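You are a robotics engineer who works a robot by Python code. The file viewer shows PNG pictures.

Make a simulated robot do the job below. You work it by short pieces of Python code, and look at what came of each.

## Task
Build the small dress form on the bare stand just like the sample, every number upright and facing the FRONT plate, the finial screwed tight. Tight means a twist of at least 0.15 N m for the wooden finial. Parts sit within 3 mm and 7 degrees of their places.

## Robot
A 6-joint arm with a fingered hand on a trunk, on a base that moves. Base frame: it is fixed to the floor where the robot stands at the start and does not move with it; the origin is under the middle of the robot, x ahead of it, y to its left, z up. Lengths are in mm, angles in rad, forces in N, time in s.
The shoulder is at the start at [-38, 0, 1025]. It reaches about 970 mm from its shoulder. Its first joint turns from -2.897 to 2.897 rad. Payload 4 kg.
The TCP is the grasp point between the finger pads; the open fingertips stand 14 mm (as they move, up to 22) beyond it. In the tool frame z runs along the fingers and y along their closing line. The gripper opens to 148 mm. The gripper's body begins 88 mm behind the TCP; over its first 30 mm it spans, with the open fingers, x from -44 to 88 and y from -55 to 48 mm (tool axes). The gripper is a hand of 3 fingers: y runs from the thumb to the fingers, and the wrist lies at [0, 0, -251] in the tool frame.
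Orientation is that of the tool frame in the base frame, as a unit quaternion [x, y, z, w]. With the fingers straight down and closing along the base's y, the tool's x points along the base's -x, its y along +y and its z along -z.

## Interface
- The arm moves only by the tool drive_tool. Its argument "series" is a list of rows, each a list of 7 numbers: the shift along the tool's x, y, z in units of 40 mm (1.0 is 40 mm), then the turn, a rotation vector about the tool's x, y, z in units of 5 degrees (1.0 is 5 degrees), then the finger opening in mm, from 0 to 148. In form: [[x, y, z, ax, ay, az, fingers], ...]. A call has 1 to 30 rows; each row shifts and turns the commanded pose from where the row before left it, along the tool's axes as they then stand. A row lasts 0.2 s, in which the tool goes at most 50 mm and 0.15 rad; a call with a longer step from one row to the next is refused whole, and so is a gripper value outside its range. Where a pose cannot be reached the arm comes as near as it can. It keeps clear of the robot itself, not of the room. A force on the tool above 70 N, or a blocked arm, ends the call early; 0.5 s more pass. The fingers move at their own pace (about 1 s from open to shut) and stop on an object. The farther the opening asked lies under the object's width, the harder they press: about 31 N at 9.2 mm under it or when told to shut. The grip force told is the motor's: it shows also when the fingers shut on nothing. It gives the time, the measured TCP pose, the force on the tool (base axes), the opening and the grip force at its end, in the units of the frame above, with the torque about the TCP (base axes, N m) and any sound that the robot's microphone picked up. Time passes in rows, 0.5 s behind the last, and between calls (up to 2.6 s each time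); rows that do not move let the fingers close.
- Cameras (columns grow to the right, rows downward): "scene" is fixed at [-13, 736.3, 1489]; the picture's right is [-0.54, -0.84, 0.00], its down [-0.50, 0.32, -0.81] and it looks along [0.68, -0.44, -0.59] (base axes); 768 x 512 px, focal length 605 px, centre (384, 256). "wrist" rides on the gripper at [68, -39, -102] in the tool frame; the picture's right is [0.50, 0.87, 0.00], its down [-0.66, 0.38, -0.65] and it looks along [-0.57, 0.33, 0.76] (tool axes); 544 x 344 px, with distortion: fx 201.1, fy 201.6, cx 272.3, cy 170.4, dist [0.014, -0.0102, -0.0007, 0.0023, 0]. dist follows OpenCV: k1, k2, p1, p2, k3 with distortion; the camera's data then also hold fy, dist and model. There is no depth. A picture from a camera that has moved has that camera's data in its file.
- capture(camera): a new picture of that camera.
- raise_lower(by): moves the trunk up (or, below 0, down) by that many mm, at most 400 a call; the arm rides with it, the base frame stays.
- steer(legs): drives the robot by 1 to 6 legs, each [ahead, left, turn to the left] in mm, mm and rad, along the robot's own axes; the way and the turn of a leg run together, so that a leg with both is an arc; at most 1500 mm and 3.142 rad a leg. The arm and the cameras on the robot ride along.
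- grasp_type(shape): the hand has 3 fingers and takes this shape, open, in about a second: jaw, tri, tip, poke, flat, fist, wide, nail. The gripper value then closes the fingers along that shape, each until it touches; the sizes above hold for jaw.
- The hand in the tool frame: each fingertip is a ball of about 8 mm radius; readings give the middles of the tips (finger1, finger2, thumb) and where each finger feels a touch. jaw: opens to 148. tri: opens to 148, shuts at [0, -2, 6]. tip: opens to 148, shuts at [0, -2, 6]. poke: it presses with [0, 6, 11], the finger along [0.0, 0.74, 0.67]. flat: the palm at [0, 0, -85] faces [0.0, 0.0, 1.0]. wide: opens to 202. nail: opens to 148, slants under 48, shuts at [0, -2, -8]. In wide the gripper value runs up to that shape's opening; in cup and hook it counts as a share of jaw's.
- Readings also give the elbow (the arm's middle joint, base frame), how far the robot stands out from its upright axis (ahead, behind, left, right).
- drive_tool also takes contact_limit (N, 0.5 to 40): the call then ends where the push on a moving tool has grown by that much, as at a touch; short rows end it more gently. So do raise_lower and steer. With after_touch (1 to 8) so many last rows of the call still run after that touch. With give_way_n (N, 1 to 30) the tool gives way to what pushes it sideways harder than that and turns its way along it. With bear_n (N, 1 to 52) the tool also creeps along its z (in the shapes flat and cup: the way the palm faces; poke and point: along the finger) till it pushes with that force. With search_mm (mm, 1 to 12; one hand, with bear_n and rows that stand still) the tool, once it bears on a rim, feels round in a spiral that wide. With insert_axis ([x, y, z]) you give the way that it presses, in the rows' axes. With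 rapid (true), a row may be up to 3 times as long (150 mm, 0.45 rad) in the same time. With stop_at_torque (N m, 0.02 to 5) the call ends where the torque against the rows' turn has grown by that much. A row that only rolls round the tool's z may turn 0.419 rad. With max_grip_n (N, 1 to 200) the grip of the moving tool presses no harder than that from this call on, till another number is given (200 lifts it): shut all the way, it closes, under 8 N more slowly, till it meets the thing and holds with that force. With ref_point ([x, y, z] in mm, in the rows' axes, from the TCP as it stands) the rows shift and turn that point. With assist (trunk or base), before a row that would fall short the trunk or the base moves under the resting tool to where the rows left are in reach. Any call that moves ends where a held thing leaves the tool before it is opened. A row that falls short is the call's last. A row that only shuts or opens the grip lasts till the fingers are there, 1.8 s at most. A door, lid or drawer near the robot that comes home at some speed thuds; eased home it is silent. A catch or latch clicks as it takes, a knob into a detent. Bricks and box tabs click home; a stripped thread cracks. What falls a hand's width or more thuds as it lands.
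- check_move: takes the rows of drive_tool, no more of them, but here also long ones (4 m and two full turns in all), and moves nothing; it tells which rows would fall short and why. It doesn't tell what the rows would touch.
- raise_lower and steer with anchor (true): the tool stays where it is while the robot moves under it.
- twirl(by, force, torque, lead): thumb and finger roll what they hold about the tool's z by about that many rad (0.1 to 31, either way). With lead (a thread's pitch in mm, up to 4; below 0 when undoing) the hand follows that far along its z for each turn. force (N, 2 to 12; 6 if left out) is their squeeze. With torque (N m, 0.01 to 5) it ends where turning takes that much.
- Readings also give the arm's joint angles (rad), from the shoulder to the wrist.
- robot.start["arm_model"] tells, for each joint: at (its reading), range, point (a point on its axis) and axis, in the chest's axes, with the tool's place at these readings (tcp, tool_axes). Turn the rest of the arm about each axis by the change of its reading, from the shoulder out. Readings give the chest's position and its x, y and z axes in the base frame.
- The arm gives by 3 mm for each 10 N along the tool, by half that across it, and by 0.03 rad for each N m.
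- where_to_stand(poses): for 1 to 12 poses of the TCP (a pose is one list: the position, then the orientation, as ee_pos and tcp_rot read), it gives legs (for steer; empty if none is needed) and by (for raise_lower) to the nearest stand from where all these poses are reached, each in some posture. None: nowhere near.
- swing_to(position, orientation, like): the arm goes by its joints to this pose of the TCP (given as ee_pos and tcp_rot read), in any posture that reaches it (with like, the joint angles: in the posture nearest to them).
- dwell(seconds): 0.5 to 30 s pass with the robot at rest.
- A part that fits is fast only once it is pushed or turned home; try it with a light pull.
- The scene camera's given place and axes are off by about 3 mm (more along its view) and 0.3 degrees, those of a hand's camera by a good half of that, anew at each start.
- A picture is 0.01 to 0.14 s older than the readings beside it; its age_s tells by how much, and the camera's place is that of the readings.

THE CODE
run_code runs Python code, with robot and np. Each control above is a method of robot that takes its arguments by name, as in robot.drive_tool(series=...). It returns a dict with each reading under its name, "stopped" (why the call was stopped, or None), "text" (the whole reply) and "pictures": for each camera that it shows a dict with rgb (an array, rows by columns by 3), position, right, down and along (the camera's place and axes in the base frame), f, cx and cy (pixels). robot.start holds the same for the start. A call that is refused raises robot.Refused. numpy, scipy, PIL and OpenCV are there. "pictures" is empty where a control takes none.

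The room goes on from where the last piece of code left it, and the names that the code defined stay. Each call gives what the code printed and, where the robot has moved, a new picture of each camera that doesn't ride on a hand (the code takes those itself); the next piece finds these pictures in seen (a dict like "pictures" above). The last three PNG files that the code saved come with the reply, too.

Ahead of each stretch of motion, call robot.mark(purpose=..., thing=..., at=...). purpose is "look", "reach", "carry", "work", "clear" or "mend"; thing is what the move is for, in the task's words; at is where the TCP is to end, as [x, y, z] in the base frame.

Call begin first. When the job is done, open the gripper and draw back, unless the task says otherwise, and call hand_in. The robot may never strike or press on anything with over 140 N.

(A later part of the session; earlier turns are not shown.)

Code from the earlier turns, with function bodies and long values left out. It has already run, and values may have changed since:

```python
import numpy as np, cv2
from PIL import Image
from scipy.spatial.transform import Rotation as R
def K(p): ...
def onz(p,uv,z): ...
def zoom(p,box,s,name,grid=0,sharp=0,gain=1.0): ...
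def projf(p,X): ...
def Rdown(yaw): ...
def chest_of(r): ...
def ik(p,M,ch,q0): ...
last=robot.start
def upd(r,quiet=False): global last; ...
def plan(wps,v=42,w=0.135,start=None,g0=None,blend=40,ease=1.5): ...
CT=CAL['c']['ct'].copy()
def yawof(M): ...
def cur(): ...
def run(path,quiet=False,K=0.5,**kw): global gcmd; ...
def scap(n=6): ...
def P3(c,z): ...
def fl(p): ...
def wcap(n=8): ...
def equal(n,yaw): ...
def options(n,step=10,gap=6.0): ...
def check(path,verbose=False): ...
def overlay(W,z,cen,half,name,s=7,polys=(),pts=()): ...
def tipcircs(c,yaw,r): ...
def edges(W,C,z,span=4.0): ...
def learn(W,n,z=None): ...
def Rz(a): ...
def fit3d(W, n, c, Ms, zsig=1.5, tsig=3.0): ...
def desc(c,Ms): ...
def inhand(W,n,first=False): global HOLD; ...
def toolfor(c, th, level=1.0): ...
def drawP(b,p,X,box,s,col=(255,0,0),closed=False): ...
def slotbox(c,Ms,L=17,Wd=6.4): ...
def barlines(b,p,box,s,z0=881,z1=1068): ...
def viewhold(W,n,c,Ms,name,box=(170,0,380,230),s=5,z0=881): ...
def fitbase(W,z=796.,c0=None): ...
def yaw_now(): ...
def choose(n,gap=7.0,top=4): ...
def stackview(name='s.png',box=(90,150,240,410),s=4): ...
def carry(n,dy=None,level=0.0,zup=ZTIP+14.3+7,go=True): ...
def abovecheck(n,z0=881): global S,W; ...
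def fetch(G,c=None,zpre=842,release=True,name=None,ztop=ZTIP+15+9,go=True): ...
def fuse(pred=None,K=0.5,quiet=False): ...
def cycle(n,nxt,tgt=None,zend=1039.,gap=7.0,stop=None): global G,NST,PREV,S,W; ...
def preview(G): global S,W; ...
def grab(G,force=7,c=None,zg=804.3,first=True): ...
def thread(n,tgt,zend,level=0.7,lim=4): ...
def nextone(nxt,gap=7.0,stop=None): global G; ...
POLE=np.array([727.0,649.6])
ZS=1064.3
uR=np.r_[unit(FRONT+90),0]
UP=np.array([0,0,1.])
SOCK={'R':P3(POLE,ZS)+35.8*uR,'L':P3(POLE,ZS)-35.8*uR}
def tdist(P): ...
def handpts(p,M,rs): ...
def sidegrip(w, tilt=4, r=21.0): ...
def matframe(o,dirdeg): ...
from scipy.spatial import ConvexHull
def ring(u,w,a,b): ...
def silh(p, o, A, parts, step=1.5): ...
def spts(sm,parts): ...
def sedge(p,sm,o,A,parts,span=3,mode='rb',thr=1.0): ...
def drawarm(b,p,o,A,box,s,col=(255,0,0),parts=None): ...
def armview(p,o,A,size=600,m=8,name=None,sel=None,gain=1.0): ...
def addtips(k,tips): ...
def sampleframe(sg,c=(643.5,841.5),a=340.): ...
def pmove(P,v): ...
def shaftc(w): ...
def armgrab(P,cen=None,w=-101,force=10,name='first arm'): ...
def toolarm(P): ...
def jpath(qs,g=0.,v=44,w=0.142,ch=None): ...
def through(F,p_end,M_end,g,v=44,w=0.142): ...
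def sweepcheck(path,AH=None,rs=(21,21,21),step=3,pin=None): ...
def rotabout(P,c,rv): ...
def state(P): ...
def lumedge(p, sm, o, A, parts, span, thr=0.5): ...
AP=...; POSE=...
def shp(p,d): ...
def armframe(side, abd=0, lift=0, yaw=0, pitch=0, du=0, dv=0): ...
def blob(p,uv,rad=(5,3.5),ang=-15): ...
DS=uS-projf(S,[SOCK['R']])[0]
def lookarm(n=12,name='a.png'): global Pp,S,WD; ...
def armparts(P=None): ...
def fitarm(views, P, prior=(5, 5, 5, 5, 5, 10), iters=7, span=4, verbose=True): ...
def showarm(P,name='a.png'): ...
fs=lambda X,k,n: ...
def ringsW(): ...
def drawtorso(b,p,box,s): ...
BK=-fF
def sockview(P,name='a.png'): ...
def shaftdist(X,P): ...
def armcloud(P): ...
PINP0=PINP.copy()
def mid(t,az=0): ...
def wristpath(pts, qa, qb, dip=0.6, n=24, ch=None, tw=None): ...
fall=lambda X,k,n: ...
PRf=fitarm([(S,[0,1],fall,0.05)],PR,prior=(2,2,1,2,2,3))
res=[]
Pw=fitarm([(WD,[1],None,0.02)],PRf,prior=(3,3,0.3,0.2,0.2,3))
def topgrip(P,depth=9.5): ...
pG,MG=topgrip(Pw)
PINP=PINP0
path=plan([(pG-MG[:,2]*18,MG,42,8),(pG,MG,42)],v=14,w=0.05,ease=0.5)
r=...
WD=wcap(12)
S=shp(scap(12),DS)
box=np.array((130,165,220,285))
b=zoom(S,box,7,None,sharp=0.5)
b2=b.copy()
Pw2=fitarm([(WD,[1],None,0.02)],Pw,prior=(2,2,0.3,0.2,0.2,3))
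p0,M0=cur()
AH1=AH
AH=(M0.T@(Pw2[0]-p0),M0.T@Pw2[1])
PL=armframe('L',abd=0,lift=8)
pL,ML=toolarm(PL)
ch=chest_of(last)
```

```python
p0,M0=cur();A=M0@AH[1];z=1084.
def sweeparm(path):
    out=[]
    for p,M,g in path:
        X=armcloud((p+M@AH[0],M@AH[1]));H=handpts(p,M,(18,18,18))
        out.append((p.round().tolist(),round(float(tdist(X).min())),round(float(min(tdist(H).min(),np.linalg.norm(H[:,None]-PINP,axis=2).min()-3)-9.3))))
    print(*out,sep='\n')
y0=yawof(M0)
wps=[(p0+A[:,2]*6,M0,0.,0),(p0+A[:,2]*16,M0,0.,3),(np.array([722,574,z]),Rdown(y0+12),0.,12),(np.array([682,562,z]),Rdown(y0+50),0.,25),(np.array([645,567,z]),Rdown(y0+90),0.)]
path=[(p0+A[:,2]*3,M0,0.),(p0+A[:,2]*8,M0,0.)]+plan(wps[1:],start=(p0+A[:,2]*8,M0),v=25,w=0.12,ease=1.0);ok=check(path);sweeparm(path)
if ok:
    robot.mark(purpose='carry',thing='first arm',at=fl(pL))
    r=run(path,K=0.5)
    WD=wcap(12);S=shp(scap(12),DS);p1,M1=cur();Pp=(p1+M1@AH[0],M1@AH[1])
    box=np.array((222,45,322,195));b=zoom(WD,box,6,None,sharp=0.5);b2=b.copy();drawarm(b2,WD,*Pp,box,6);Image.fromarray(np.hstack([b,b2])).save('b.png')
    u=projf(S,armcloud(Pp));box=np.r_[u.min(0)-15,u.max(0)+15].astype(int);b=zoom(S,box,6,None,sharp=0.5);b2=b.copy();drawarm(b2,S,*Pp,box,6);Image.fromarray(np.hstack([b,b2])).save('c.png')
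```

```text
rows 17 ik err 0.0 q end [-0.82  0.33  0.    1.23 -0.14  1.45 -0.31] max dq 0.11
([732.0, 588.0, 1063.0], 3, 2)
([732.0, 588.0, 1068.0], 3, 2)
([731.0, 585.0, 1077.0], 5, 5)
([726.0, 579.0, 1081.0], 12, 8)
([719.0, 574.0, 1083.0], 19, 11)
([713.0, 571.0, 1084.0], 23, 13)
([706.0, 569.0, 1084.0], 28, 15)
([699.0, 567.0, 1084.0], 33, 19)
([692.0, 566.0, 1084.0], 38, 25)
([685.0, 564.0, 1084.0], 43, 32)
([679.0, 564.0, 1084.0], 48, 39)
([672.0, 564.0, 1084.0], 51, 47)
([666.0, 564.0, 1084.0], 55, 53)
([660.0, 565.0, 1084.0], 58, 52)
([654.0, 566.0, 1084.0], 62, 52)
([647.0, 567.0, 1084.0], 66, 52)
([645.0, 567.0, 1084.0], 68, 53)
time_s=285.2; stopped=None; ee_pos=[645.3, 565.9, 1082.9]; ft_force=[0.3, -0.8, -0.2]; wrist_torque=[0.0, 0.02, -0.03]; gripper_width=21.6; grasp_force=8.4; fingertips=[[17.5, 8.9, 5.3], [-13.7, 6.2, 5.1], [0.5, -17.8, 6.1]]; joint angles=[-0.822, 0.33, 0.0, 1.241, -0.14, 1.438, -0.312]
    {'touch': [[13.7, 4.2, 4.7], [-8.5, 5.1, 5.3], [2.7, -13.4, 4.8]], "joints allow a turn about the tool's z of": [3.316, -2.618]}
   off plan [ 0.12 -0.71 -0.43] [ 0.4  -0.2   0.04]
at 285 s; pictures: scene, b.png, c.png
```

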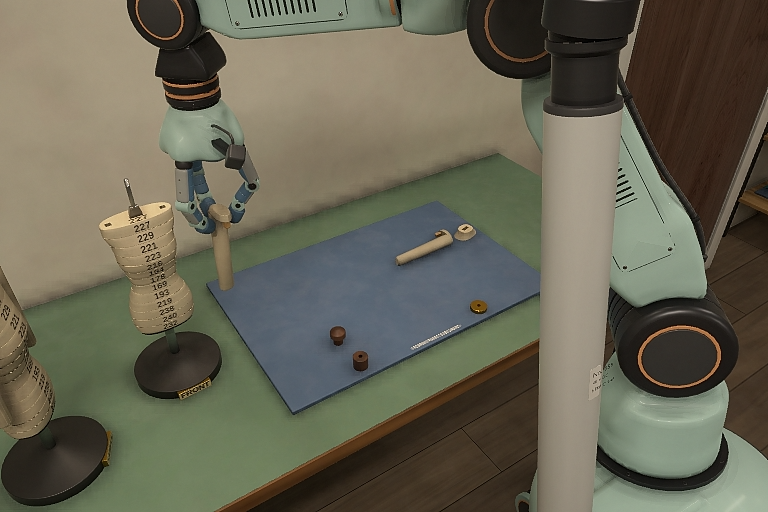

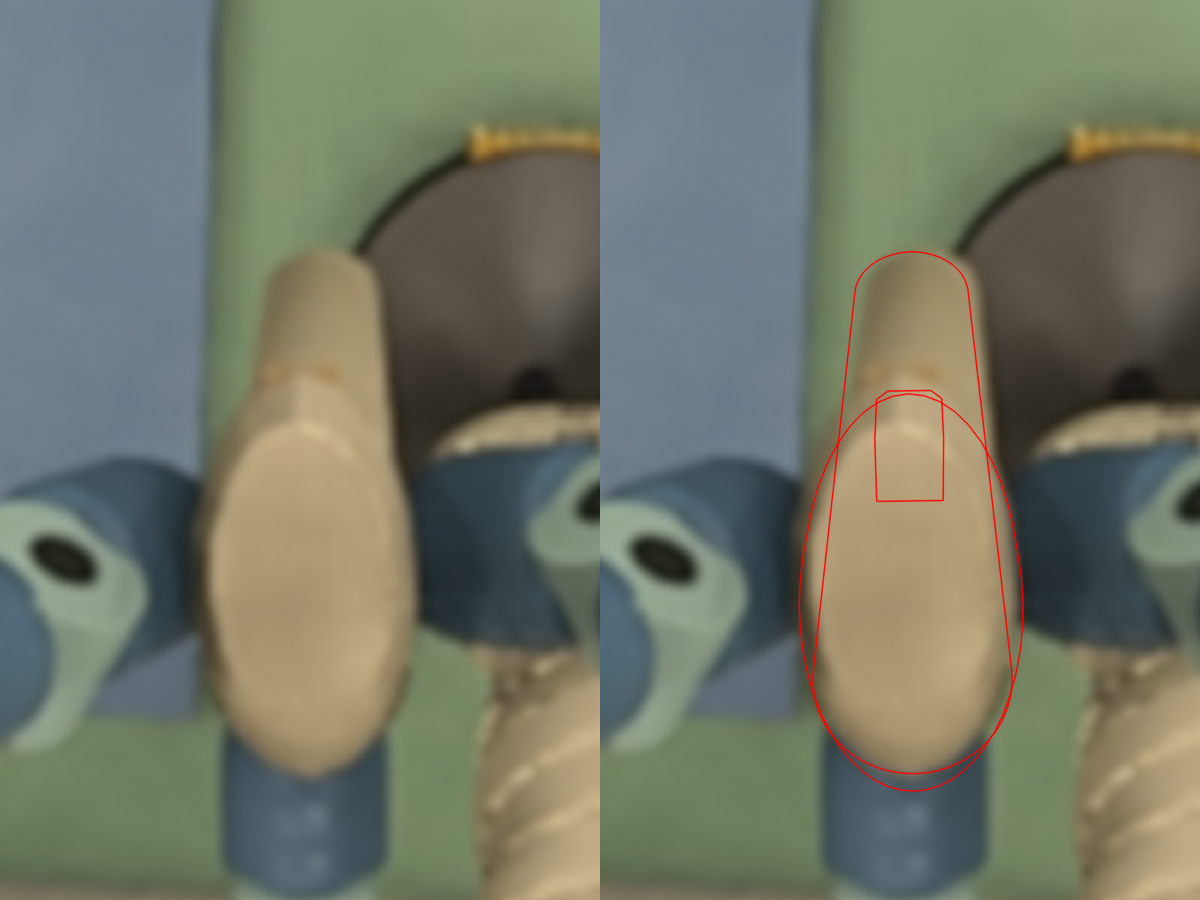

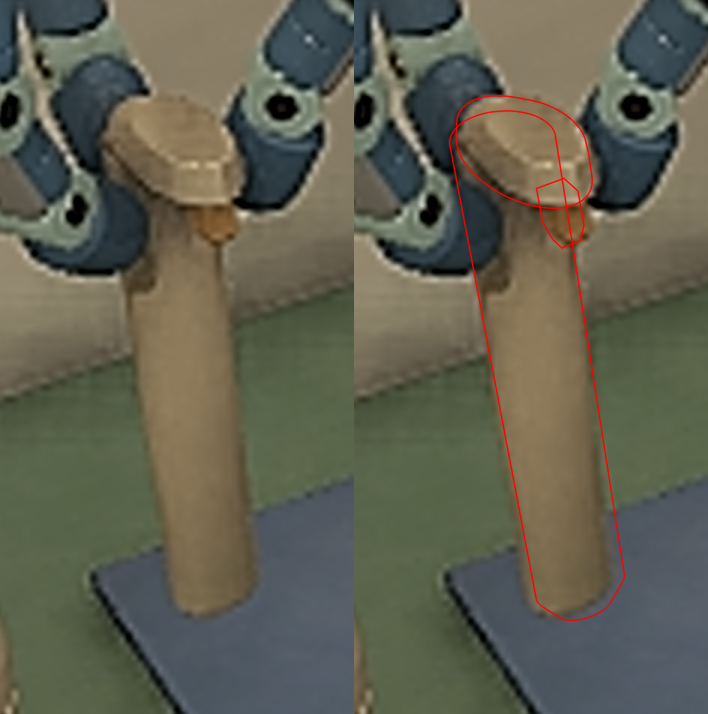

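```python
Pi=fitarm([(WD,[0,1],lambda X,k,n:(k==1)|(X[:,2]<-60),0.02),(S,[0,1,2],lambda X,k,n:(k>0)|(X[:,2]<-35),1.0)],Pp,prior=(2,2,1.5,3,3,4))
p1,M1=cur();AH=(M1.T@(Pi[0]-p1),M1.T@Pi[1]);print(AH[0],np.degrees(R.from_matrix(AH[1]@Rdown(-30)).as_rotvec()))
PL=armframe('L',abd=0,lift=7);pL,ML=toolarm(PL);print(pL,yawof(ML),ML[:,2])
robot.mark(purpose='carry',thing='first arm',at=fl(pL))
r=robot.steer(legs=[[5,88,0]]);upd(r);fuse()
p0,M0=cur();y0=yawof(M0);z=1086.
wps=[(np.array([655,705,z]),Rdown(y0+38),0.,25),(np.array([692,727,z]),Rdown(y0+72),0.,15),(pL+[0,4,3],ML,0.,4),(pL,ML,0.)]
path=plan(wps,v=25,w=0.12);ok=check(path);sweeparm(path)
Psamp=np.array([643,841.]);print('to the sample',min(np.linalg.norm(p[:2]-Psamp) for p,M,g in path))
```

```text
fit [ 0.9   0.87 -3.42  1.22  0.01 -1.48 -0.   -0.    0.06 -2.13] [149, 168]
[ 22.4  -12.28   0.3 ] [-1.03  0.62  0.48]
[ 723.07  710.81 1083.91] 64.47548098123136 [ 0.02  0.   -1.  ]
time_s=286.9; stopped=None; ee_pos=[652.3, 655.5, 1084.3]; ft_force=[0.7, -0.9, -0.2]; wrist_torque=[-0.01, 0.03, 0.01]; gripper_width=21.6; grasp_force=8.4; fingertips=[[17.5, 8.9, 5.3], [-13.7, 6.2, 5.1], [0.3, -18.5, 5.1]]; joint angles=[-0.822, 0.33, 0.0, 1.241, -0.14, 1.44, -0.309]
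    {'touch': [[14.7, 4.0, 4.5], [-7.4, 4.8, 6.3], [3.4, -13.8, 5.2]]}
rows 15 ik err 0.0 q end [-0.8   0.68  0.    0.63 -0.15  1.68 -1.93] max dq 0.14
([652.0, 658.0, 1084.0], 32, 20)
([653.0, 666.0, 1085.0], 32, 27)
([653.0, 675.0, 1085.0], 34, 29)
([654.0, 684.0, 1085.0], 36, 33)
([656.0, 692.0, 1085.0], 38, 37)
([658.0, 700.0, 1086.0], 39, 41)
([662.0, 706.0, 1086.0], 40, 36)
([668.0, 712.0, 1086.0], 39, 30)
([675.0, 717.0, 1086.0], 37, 24)
([682.0, 721.0, 1086.0], 34, 20)
([690.0, 723.0, 1086.0], 31, 17)
([700.0, 723.0, 1086.0], 24, 15)
([712.0, 719.0, 1087.0], 15, 12)
([721.0, 715.0, 1087.0], 9, 13)
([723.0, 711.0, 1084.0], 4, 8)
to the sample 126.24196853823736
at 287 s; pictures: scene
```

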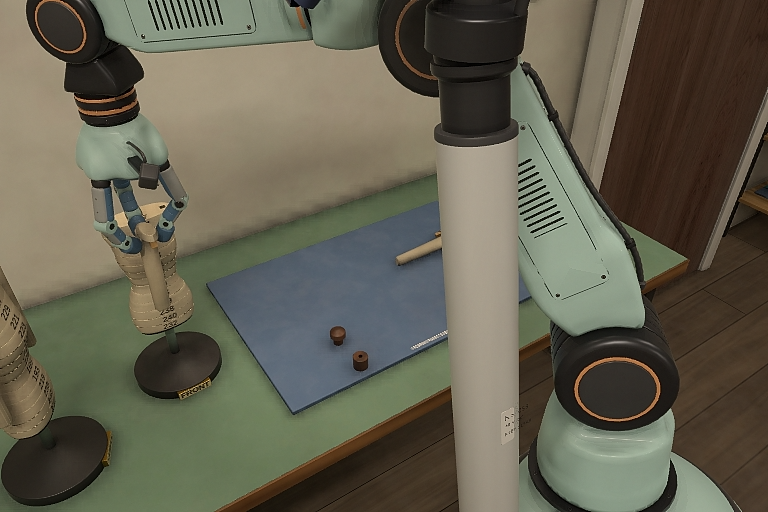

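```python
r=run(path,K=0.6)
def lookL(n=16):
    global WD,S,Pp
    WD=wcap(n);S=shp(scap(n),DS);p1,M1=cur();Pp=(p1+M1@AH[0],M1@AH[1])
    sq=np.array([SOCK['L']+uR*a*3.5+BK*c*3.5 for a,c in((-1,-1),(1,-1),(1,1),(-1,1))])
    def two(p,box,s,name):
        b=zoom(p,box,s,None,sharp=0.5);b2=b.copy();drawarm(b2,p,*Pp,box,s);u=(projf(p,sq)-box[:2]+0.5)*s-0.5
        cv2.polylines(b2,[u.astype(np.int32)],True,(0,255,255),1);Image.fromarray(np.hstack([b,b2])).save(name)
    two(WD,np.array((237,70,307,140)),11,'b.png')
    u=projf(S,armcloud(Pp));two(S,np.r_[u.min(0)-15,u.max(0)+15].astype(int),7,'c.png')
lookL()
```

```text
time_s=290.3; stopped=None; ee_pos=[721.8, 710.8, 1083.5]; ft_force=[-0.1, -0.5, 0.3]; wrist_torque=[0.02, 0.02, -0.01]; gripper_width=21.9; grasp_force=5.9; fingertips=[[17.5, 8.9, 5.3], [-13.9, 8.6, 4.8], [0.3, -18.5, 5.1]]; joint angles=[-0.81, 0.674, 0.0, 0.644, -0.154, 1.677, -1.92]
    {'touch': [[14.3, 3.7, 4.6], [-7.7, 4.6, 6.5], [2.4, -13.5, 5.6]], "joints allow a turn about the tool's z of": [4.887, -1.047]}
   off plan [-1.08  0.03 -0.23] [-0.22 -0.01 -0.2 ]
at 290 s; pictures: scene, b.png, c.png
```

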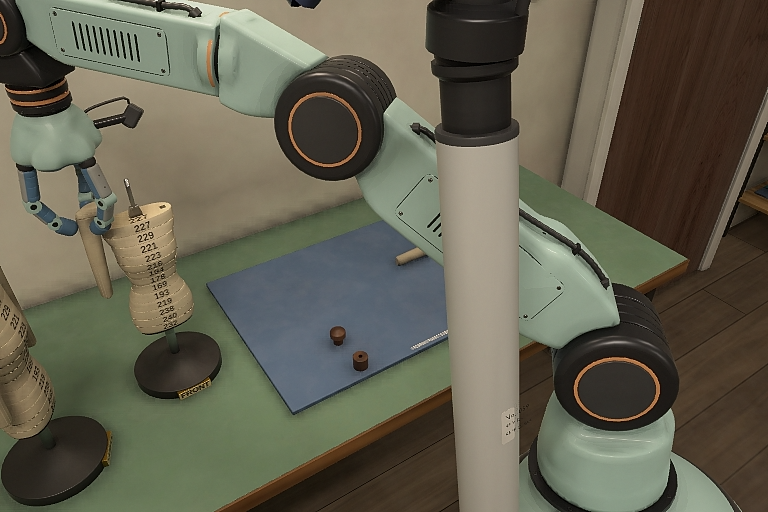

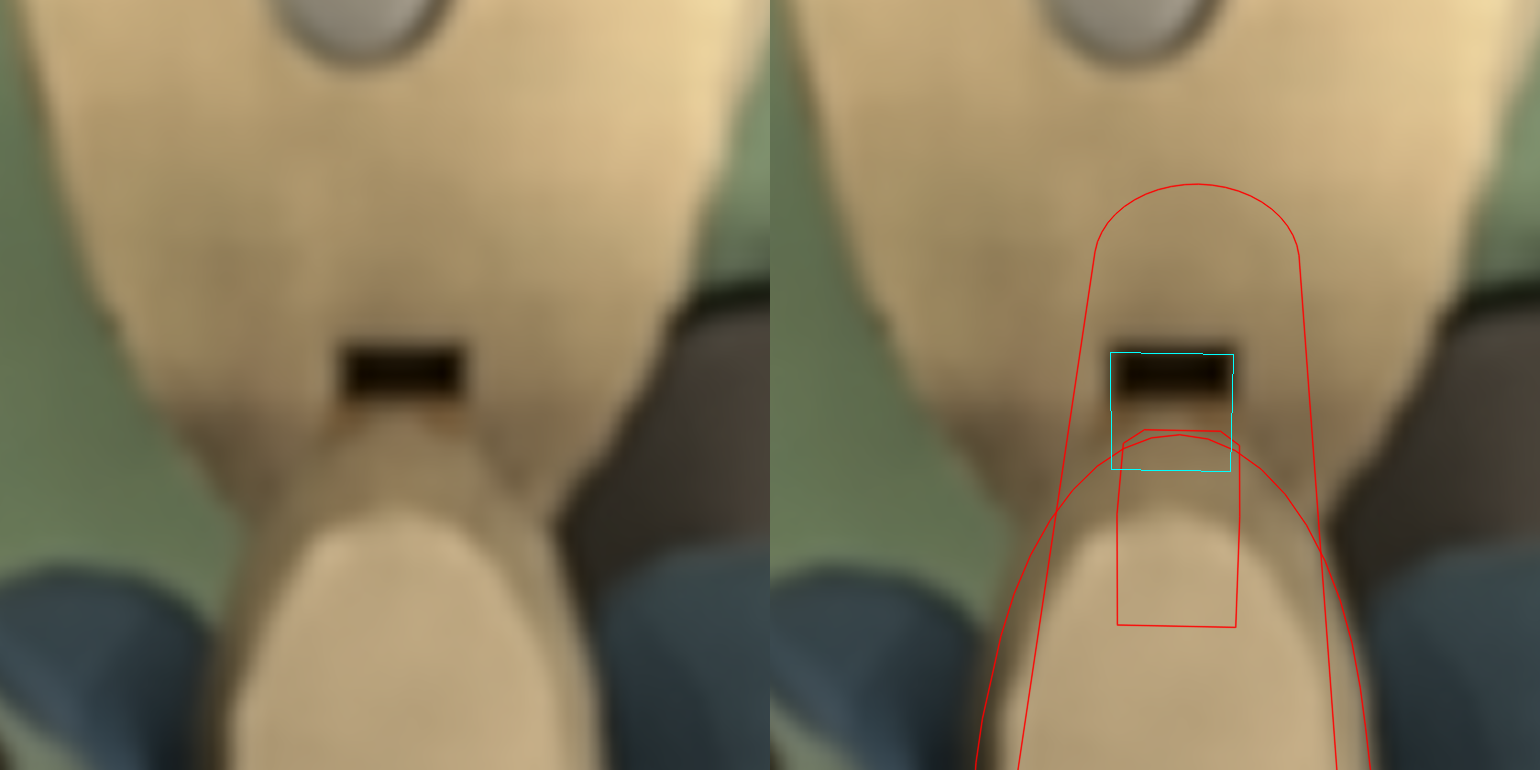

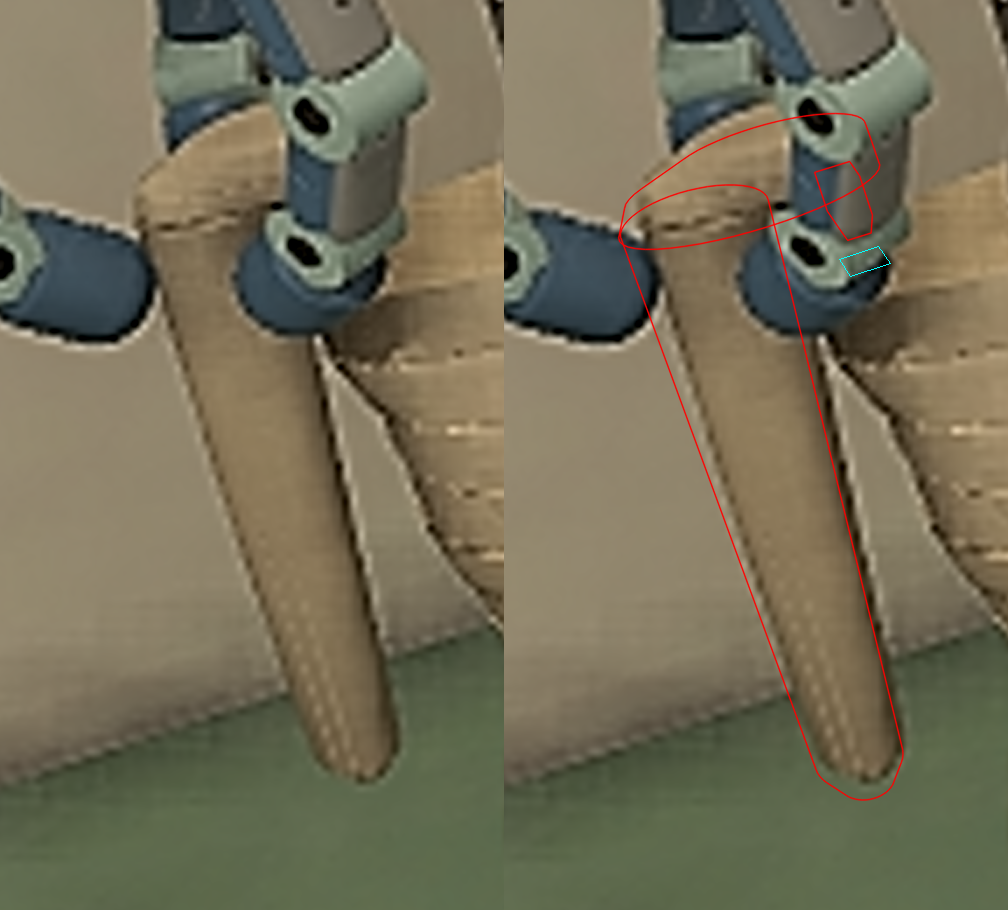

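```python
def stateL(P):
    X=-uR;A0=np.array([X,np.cross(UP,X),UP]).T;e=R.from_matrix(A0.T@P[1]).as_euler('zyx',degrees=True)
    tip=P[0]+P[1]@np.array([0,0,-AP['l']]);return 'peg tip vs L socket (out,front,up) %s  yaw %.1f abd %.1f pitch %.1f'%(A0.T@(tip-SOCK['L']),e[0],-e[1],e[2])
print(stateL(Pp))
P0_=(Pp[0]+UP*2.5+uR*1.5,Pp[1])
Pi=fitarm([(WD,[1],lambda X,k,n:X[:,0]>6,0.02),(S,[0,1],lambda X,k,n:((k>0)&(X[:,0]>18))|(X[:,2]<-35),0.5)],P0_,prior=(2,2,1.5,2,2,2));print(stateL(Pi))
Pp=Pi
def two(p,box,s,name,P,side='L'):
    sq=np.array([SOCK[side]+uR*a*3.5+BK*c*3.5 for a,c in((-1,-1),(1,-1),(1,1),(-1,1))])
    b=zoom(p,box,s,None,sharp=0.5);b2=b.copy();drawarm(b2,p,*P,box,s);u=(projf(p,sq)-box[:2]+0.5)*s-0.5
    cv2.polylines(b2,[u.astype(np.int32)],True,(0,255,255),1);Image.fromarray(np.hstack([b,b2])).save(name)
two(WD,np.array((237,85,307,180)),9,'b.png',Pi)
u=projf(S,armcloud(Pi));two(S,np.r_[u.min(0)-15,u.max(0)+15].astype(int),7,'c.png',Pi)
# the peg's visible edge and the socket's inner edge along the middle column
I=WD['rgb'].astype(float);print(I[98:112,270:277].mean(1).round())
for v in (101.0,106.3):
    for h in (0,7,10): print(v,h,(onz(WD,np.array([273.2,v]),ZS+h)-SOCK['L']).ravel()@np.array([-uR,-BK]).T)
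```

```text
peg tip vs L socket (out,front,up) [0.04 0.7  6.92]  yaw -0.1 abd -0.1 pitch 0.0
 fit [-0.1  -0.06  0.45 -0.21 -0.84  1.13 -0.    0.    0.32 -0.11] [90, 147]
peg tip vs L socket (out,front,up) [-2.26  0.31  9.51]  yaw 1.0 abd 0.7 pitch -0.2
[[141. 121.  87.]
 [134. 115.  83.]
 [116.  99.  72.]
 [ 80.  67.  46.]
 [ 43.  33.  17.]
 [ 28.  20.   7.]
 [ 30.  20.   6.]
 [ 49.  35.  16.]
 [ 80.  62.  38.]
 [106.  86.  57.]
 [122. 100.  70.]
 [131. 109.  78.]
 [136. 115.  82.]
 [139. 118.  85.]]
101.0 0 [-3.92  0.06]
101.0 7 [-6.72  0.17]
101.0 10 [-7.92  0.21]
106.3 0 [-0.53  0.1 ]
106.3 7 [-3.52  0.21]
106.3 10 [-4.8   0.25]
at 290 s; pictures: b.png, c.png
```

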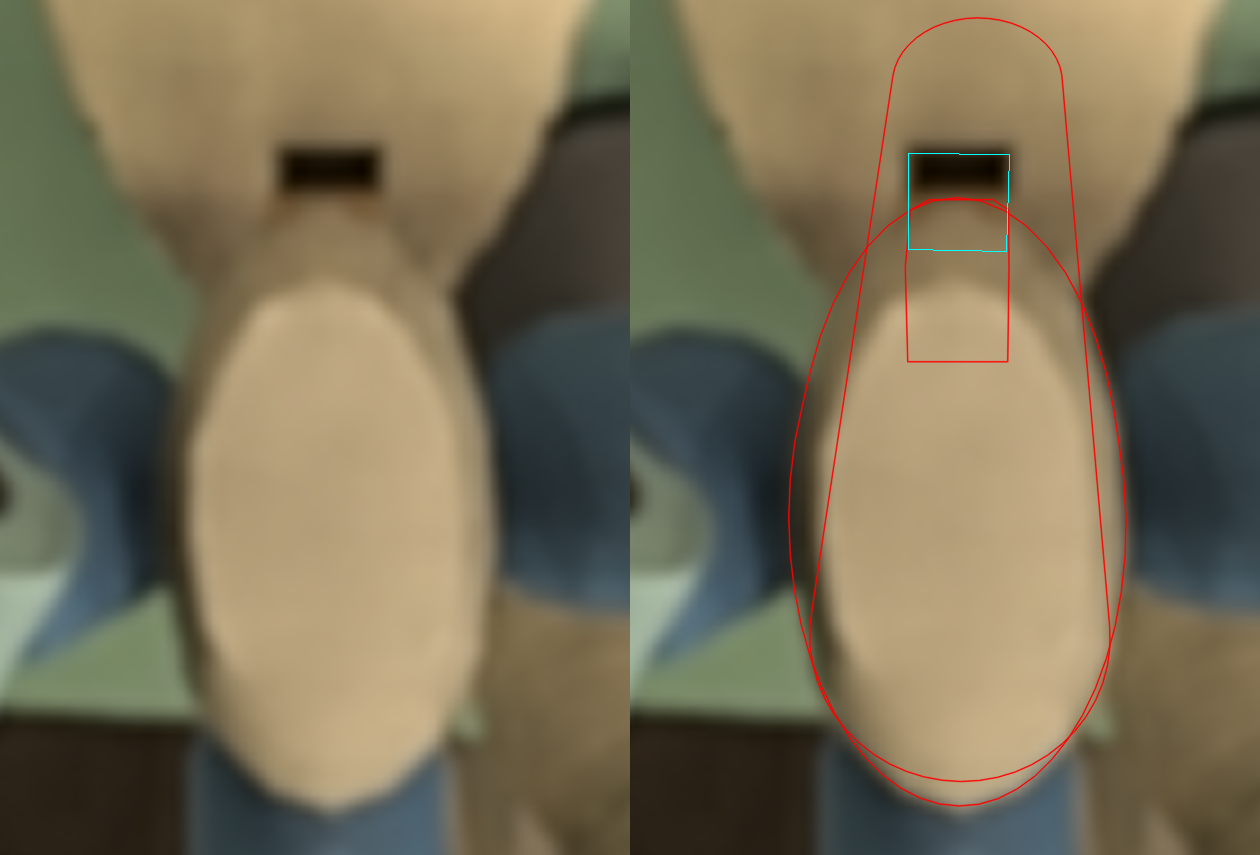

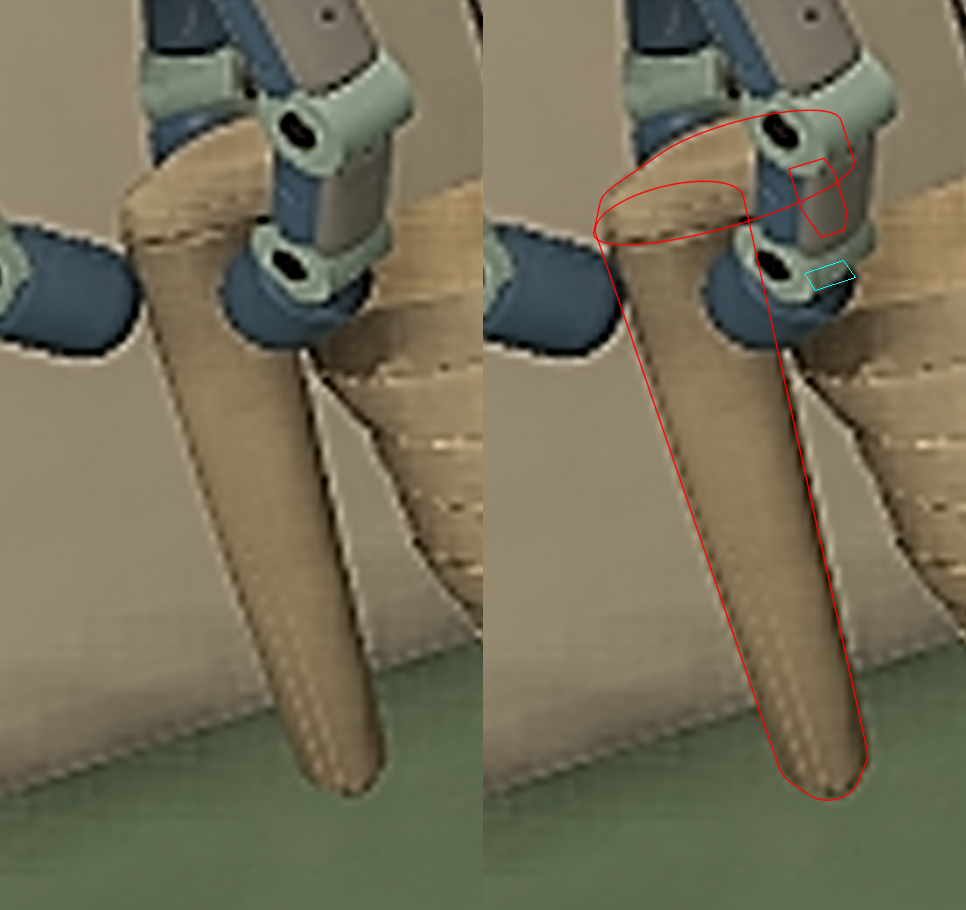

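```python
p0,M0=cur();AH=(M0.T@(Pi[0]-p0),M0.T@Pi[1])
p1=p0-uR*1.7-UP*8
r=run([(p0-uR*1.0-UP*2.5,M0,0.),(p0-uR*1.7-UP*5.5,M0,0.),(p1,M0,0.)],K=0.0,contact_limit=2.0)
lookL();two(WD,np.array((252,88,292,128)),18,'b.png',Pp)
I=WD['rgb'].astype(float);print(I[98:114,270:277].mean((1,2)).round());print(I[103:107,262:285].mean((0,2)).round())
```

```text
time_s=291.3; stopped=None; ee_pos=[722.7, 712.7, 1076.5]; ft_force=[0.1, 0.0, 0.4]; wrist_torque=[-0.03, -0.01, -0.03]; gripper_width=21.9; grasp_force=5.5; fingertips=[[17.5, 8.9, 5.3], [-13.9, 8.6, 4.8], [0.3, -18.5, 5.1]]; joint angles=[-0.808, 0.674, 0.0, 0.667, -0.154, 1.653, -1.915]
    {'touch': [[13.9, 4.9, 4.3], [-7.7, 4.8, 5.9], [3.2, -13.7, 5.0]], "joints allow a turn about the tool's z of": [4.887, -1.047]}
   off plan [0.74 0.28 0.27] [-0.07 -0.01 -0.15]
[138. 134. 131. 128. 115.  79.  40.  39.  60.  78.  91. 101. 107. 110. 113. 116.]
[ 93.  91.  89.  88.  88.  86.  80.  64.  48.  46.  53.  57.  59.  59.  61.  61.  58.  51.  53.  80. 110. 123. 123.]
at 291 s; pictures: scene, c.png, b.png
```

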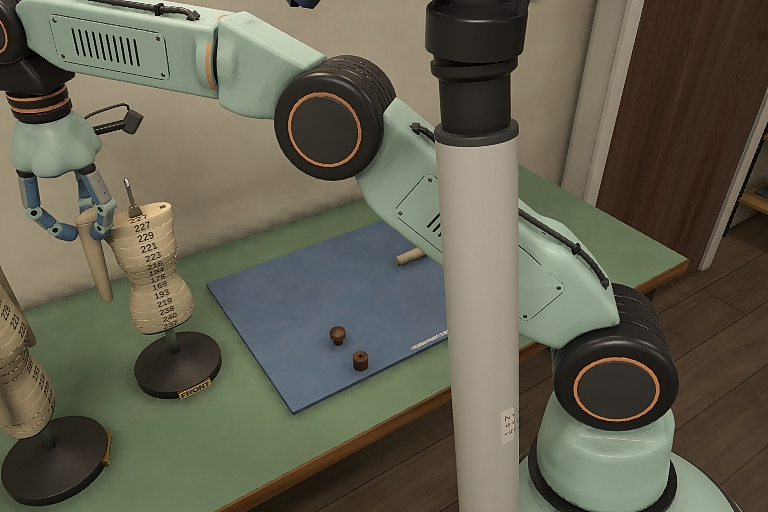

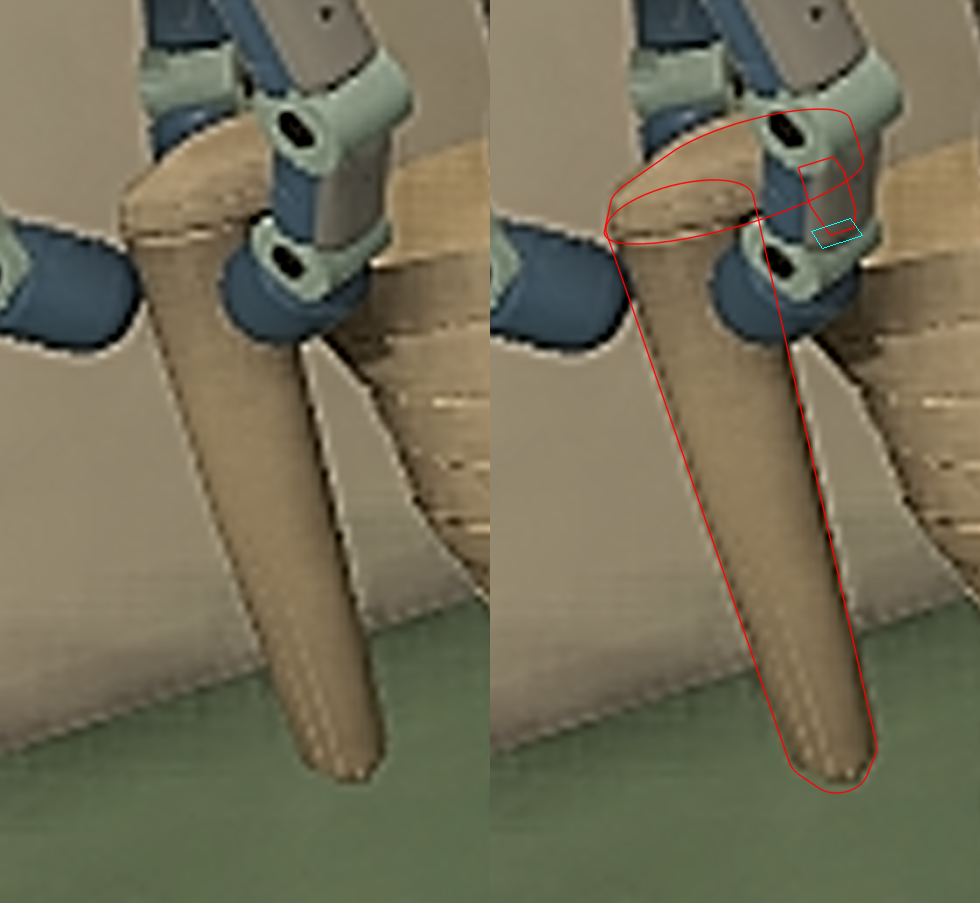

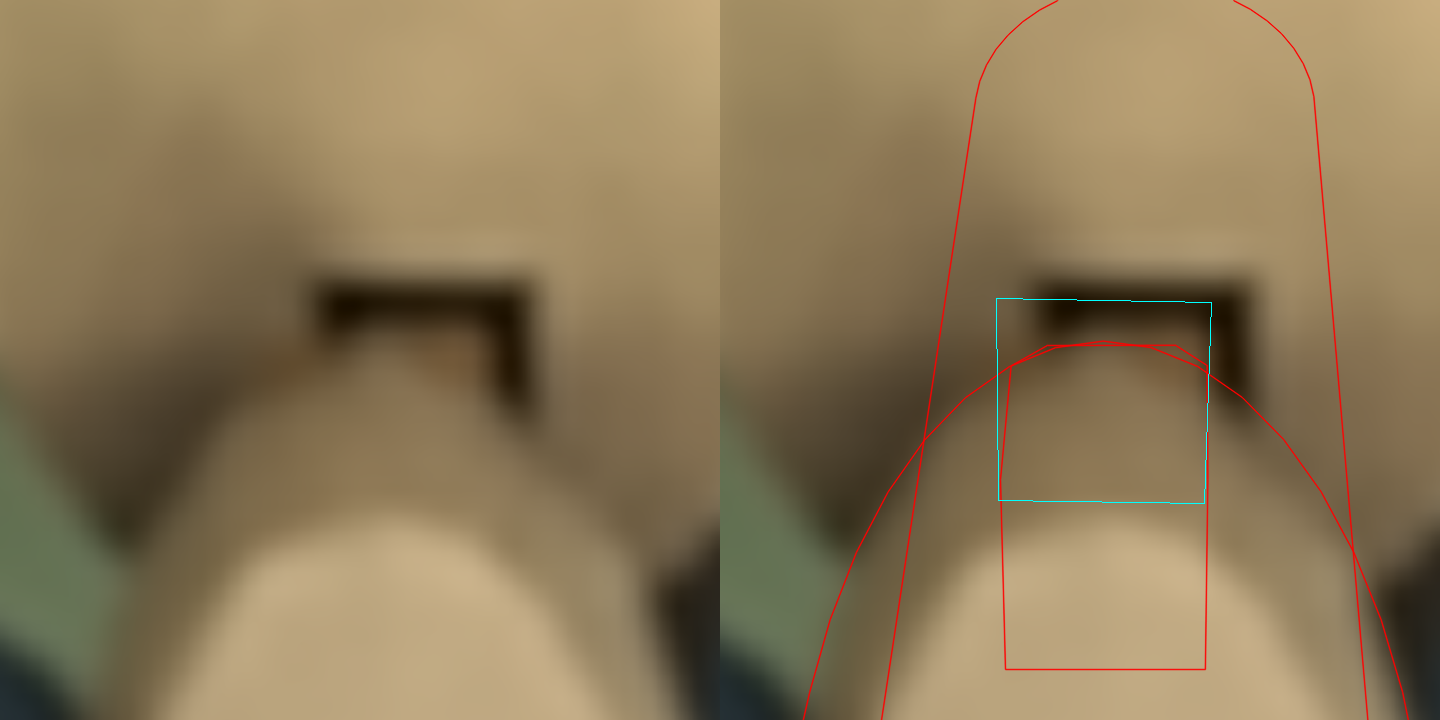

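```python
p0,M0=cur();d=(onz(WD,np.array([275.2,106.]),ZS+1)-onz(WD,np.array([272.75,106.]),ZS+1)).ravel();print(d)
p1=p0+d
r=run([(p1,M0,0.)]+[(p1-UP*x,M0,0.) for x in (1.5,3.2,5,7.5,10,12,13.5,15,16.5)],K=0.0,contact_limit=2.5)
lookL();two(WD,np.array((242,88,302,158)),11,'b.png',Pp);print(stateL(Pp))
```

```text
[-1.43 -0.12  0.  ]
time_s=293.8; stopped=None; ee_pos=[721.8, 712.5, 1059.4]; ft_force=[0.4, 0.5, 1.2]; wrist_torque=[-0.04, 0.02, -0.05]; gripper_width=21.9; grasp_force=5.9; fingertips=[[17.5, 8.9, 5.3], [-13.9, 8.6, 4.8], [0.3, -18.5, 5.1]]; joint angles=[-0.806, 0.656, 0.0, 0.747, -0.154, 1.592, -1.908]
    {'touch': [[14.0, 4.8, 4.8], [-7.6, 4.9, 5.3], [2.9, -13.4, 4.8]], "joints allow a turn about the tool's z of": [4.887, -1.047]}
   off plan [1.01 0.79 0.29] [-0.03 -0.05 -0.15]
peg tip vs L socket (out,front,up) [ -0.59   1.75 -14.99]  yaw 1.0 abd 0.7 pitch -0.2
at 294 s; pictures: scene, c.png, b.png
```

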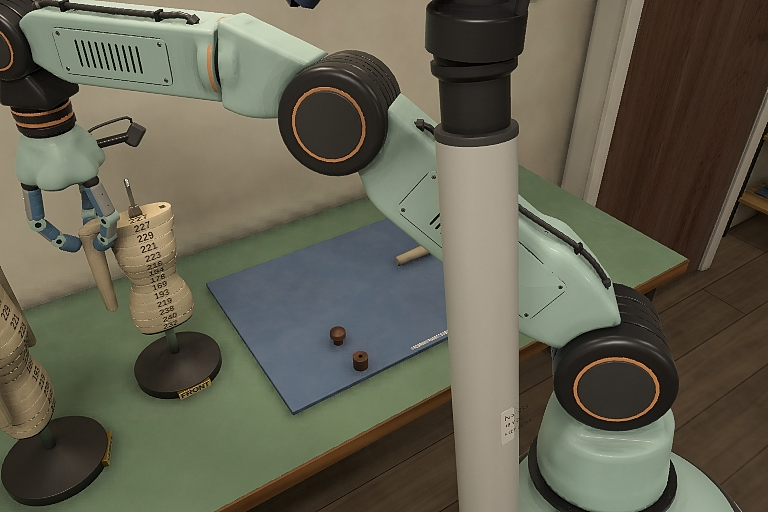

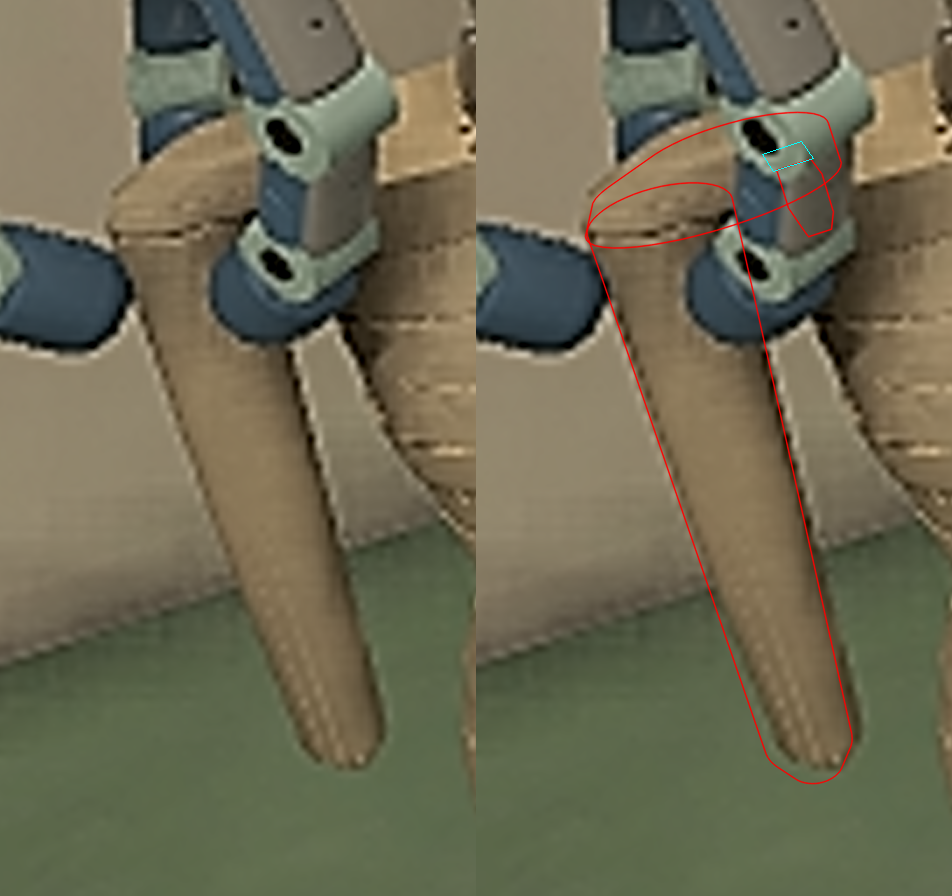

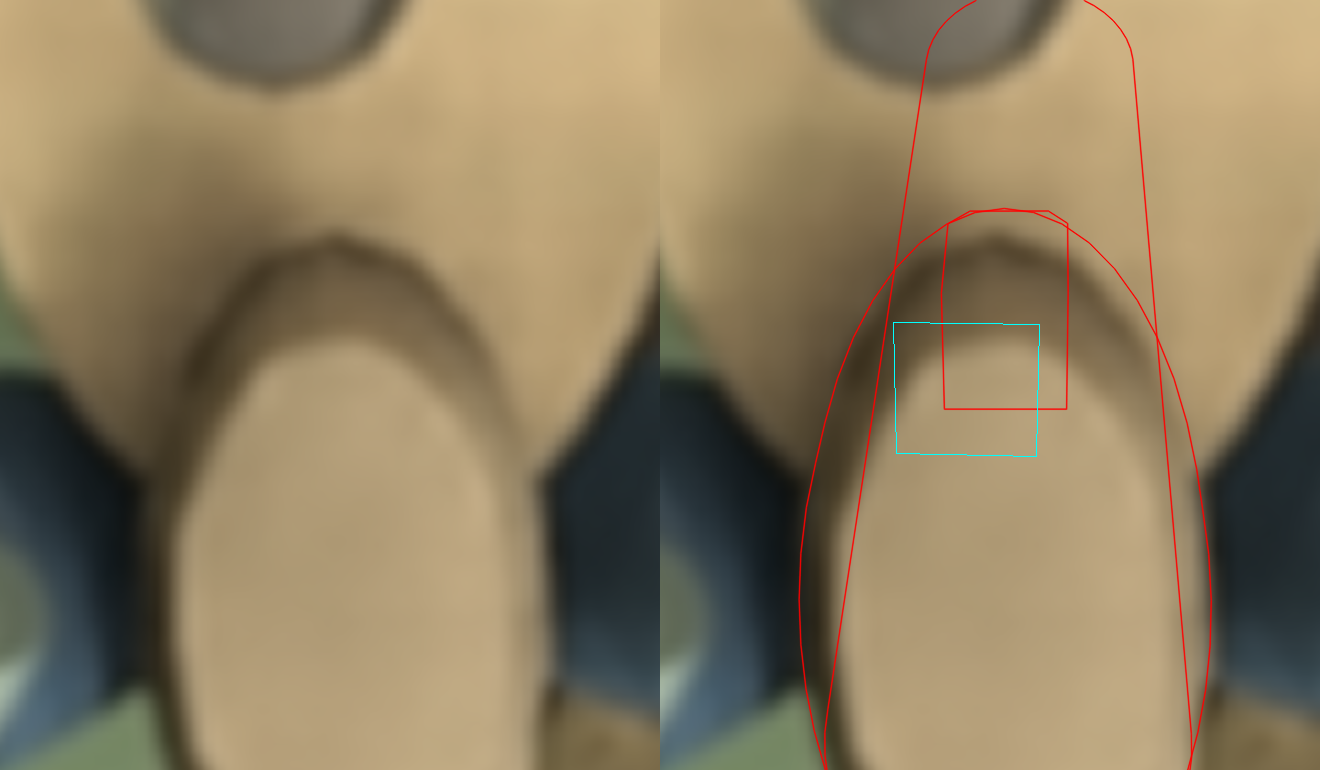

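```python
ch=chest_of(last)
cg=np.array([28,0,-101.]);ct=AH1[0]+AH1[1]@cg;print('grip point in tool',ct, 'w of TCP',(AH1[1].T@(-AH1[0])))
print('arm axes in tool',AH1[1].T.round(2))
for w in (-101,-106,-111):
  for abd in (1,3.5):
    s='w %d abd %.1f: '%(w,abd)
    for roll in (-20,-15,-10,-5):
        out=[]
        for lift,rs in ((4,(10,21.5,12)),(-12,(25,25,25))):
            P=armframe('R',lift=lift,abd=abd);M=P[1]@R.from_euler('z',roll,degrees=True).as_matrix()@AH1[1].T;c=P[0]+P[1]@np.array([28,0,w]);p=c-M@ct
            out+=[tdist(handpts(p,M,rs)).min()-9.3]
        q,e=ik(p,M,ch,np.array([-0.78,0.53,0,2.25,-2.8,1.4,0.37]))
        s+=' az %.0f %s (J3 %.2f J4 %.2f)'%(np.degrees(np.arctan2(M[1,2],M[0,2])),np.round(out,1),q[3],q[4])
    print(s)
print(POSE['a2'])
```

```text
grip point in tool [-6.43  4.52  1.87] w of TCP [  36.      1.12 -100.9 ]
arm axes in tool [[ 0.76 -0.53 -0.37]
 [ 0.32 -0.17  0.93]
 [-0.56 -0.83  0.04]]
w -101 abd 1.0:  az 5 [-6.  -5.9] (J3 2.30 J4 -2.45) az 10 [-4.3 -3.8] (J3 2.35 J4 -2.59) az 15 [-2.2 -1.2] (J3 2.38 J4 -2.73) az 20 [0.3 1.4] (J3 2.40 J4 -2.86)
w -101 abd 3.5:  az 6 [-2.8 -2.7] (J3 2.31 J4 -2.46) az 11 [-1.  -0.6] (J3 2.36 J4 -2.59) az 16 [1.1 1.9] (J3 2.39 J4 -2.73) az 21 [3.3 4.5] (J3 2.41 J4 -2.86)
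w -106 abd 1.0:  az 5 [-5.  -6.1] (J3 2.30 J4 -2.45) az 10 [-3.1 -3.8] (J3 2.34 J4 -2.59) az 15 [-0.9 -1.1] (J3 2.37 J4 -2.73) az 20 [1.5 1.5] (J3 2.40 J4 -2.86)
w -106 abd 3.5:  az 6 [-1.4 -2.4] (J3 2.31 J4 -2.46) az 11 [ 0.5 -0.3] (J3 2.35 J4 -2.60) az 16 [2.5 2.2] (J3 2.39 J4 -2.74) az 21 [4.8 4.9] (J3 2.41 J4 -2.86)
w -111 abd 1.0:  az 5 [-4.  -6.3] (J3 2.30 J4 -2.46) az 10 [-2.1 -4. ] (J3 2.34 J4 -2.59) az 15 [ 0.1 -1.4] (J3 2.37 J4 -2.73) az 20 [2.5 1.3] (J3 2.39 J4 -2.86)
w -111 abd 3.5:  az 6 [-0.2 -2.5] (J3 2.31 J4 -2.47) az 11 [ 1.6 -0.4] (J3 2.35 J4 -2.60) az 16 [3.7 2.1] (J3 2.38 J4 -2.74) az 21 [6.1 4.8] (J3 2.40 J4 -2.86)
(array([782.03,  89.95, 799.07]), array([[-1.  , -0.  ,  0.03],
       [-0.03,  0.  , -1.  ],
       [ 0.  , -1.  , -0.  ]]))
at 294 s; pictures: none, as the robot has not moved
```

```python
def armpick(P,w=-107,tilt=0.5):
    o,A=P;d=np.degrees(np.arctan2(-A[1,2],-A[0,2]));o,A=matframe(o,d)
    g,Mg=sidegrip(w,tilt,r=28);p=o+A@g;p[2]=804.4;return p,A@Mg,A
pk,Mk,Ak=armpick(POSE['a2']);print(pk,yawof(Mk))
PLh=armframe('L',abd=-4,lift=-11.5)
PINP=np.vstack([PINP0,armcloud(PLh)])
p0,M0=cur();y0=yawof(M0);yk=yawof(Mk)
pre2=pk+[0,0,42]
wps=[(p0+[0,0,26],M0,42,6),(p0+[-12,2,48],Rdown(y0-5),42,15),(np.array([640,680,1110.]),Rdown(y0-25),44,45),(np.array([640,540,1050.]),Rdown(y0-48),46,70),(pre2+[-5,15,45],Mk,48,35),(pre2,Mk,48)]
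path=plan(wps,g0=42);ok=check(path);sweepcheck(path,rs=(29,29,29),step=2)
if ok:
    robot.mark(purpose='clear',thing='first arm',at=fl(p0+[0,0,45]))
    r=run([(p0,M0,42.),(p0+[0,0,6],M0,42.),(p0+[0,0,18],M0,42.)],K=0.3)
    WLref=wcap(8);box=np.array((222,45,322,195));Image.fromarray(zoom(WLref,box,6,None,sharp=0.5)).save('a.png')
    wps[0]=(p0+[0,0,32],M0,42,6)
    path=plan(wps,ease=1.0)
    robot.mark(purpose='reach',thing='second arm',at=fl(pre2))
    r=run(path,K=0.7)
    WA=wcap(12);S=shp(scap(16),DS)
    Image.fromarray(zoom(WA,(0,0,544,344),2.6,None,sharp=0.5)).save('b.png')
    box=np.array((70,170,210,340));b=zoom(S,box,5,None,sharp=0.5);b2=b.copy();drawarm(b2,S,*PLh,box,5);Image.fromarray(np.hstack([b,b2])).save('c.png')
```

```text
[743.05 195.84 804.4 ] -28.299051783807407
rows 19 ik err 0.0 q end [ 0.19  0.4   0.    1.77  0.05  0.78 -1.3 ] max dq 0.24
[ 721.  712. 1076.] fingers: low 1070 form 1 | camera 36 | body 57 [-0.81  0.67  0.68 -0.15  1.65 -1.92]
[ 682.  701. 1108.] fingers: low 1102 form 13 | camera 86 | body 87 [-0.84  0.54  0.83 -0.14  1.65 -1.65]
[ 642.  658. 1100.] fingers: low 1094 form 50 | camera 130 | body 89 [-0.84  0.32  1.21 -0.14  1.49 -1.36]
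[ 641.  581. 1067.] fingers: low 1061 form 38 | camera 163 | body 84 [-0.72  0.16  1.51 -0.13  1.32 -1.24]
[ 651.  505. 1033.] fingers: low 1027 form 62 | camera 188 | body 108 [-0.55  0.09  1.7  -0.11  1.19 -1.2 ]
[672. 432. 998.] fingers: low 992 form 134 | camera 222 | body 141 [-0.36  0.08  1.8  -0.08  1.08 -1.21]
[694. 358. 963.] fingers: low 956 form 218 | camera 268 | body 199 [-0.17  0.12  1.85 -0.04  0.99 -1.24]
[716. 285. 927.] fingers: low 921 form 280 | camera 320 | body 268 [ 0.    0.2   1.83  0.    0.91 -1.26]
[737. 215. 888.] fingers: low 881 form 336 | camera 376 | body 338 [ 0.15  0.31  1.78  0.04  0.85 -1.26]
[743. 196. 846.] fingers: low 840 form 354 | camera 393 | body 356 [ 0.19  0.4   1.77  0.05  0.78 -1.3 ]
time_s=295.4; stopped=None; ee_pos=[721.4, 711.4, 1077.9]; ft_force=[0.0, -0.1, 0.3]; wrist_torque=[0.02, 0.02, -0.01]; gripper_width=43.7; grasp_force=0.0; fingertips=[[24.8, 15.1, 5.1], [-24.9, 14.1, 5.9], [0.9, -29.7, 6.7]]; joint angles=[-0.81, 0.67, 0.0, 0.668, -0.154, 1.655, -1.915]
    {"joints allow a turn about the tool's z of": [4.887, -1.047]}
   off plan [ 0.33 -0.3   0.  ] [-0.02 -0.08 -0.14]
time_s=299.6; stopped=None; ee_pos=[744.0, 193.3, 845.2]; ft_force=[-0.3, -0.2, 0.3]; wrist_torque=[0.0, -0.05, -0.01]; gripper_width=48.0; grasp_force=0.2; fingertips=[[26.7, 15.5, 6.0], [-27.3, 14.7, 6.1], [-0.8, -31.6, 6.1]]; joint angles=[0.19, 0.408, 0.0, 1.765, 0.061, 0.782, -1.319]
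    {"joints allow a turn about the tool's z of": [4.189, -1.571]}
   off plan [ 0.97 -2.09 -1.08] [0.51 0.28 0.31]
at 300 s; pictures: scene, a.png, b.png, c.png
```

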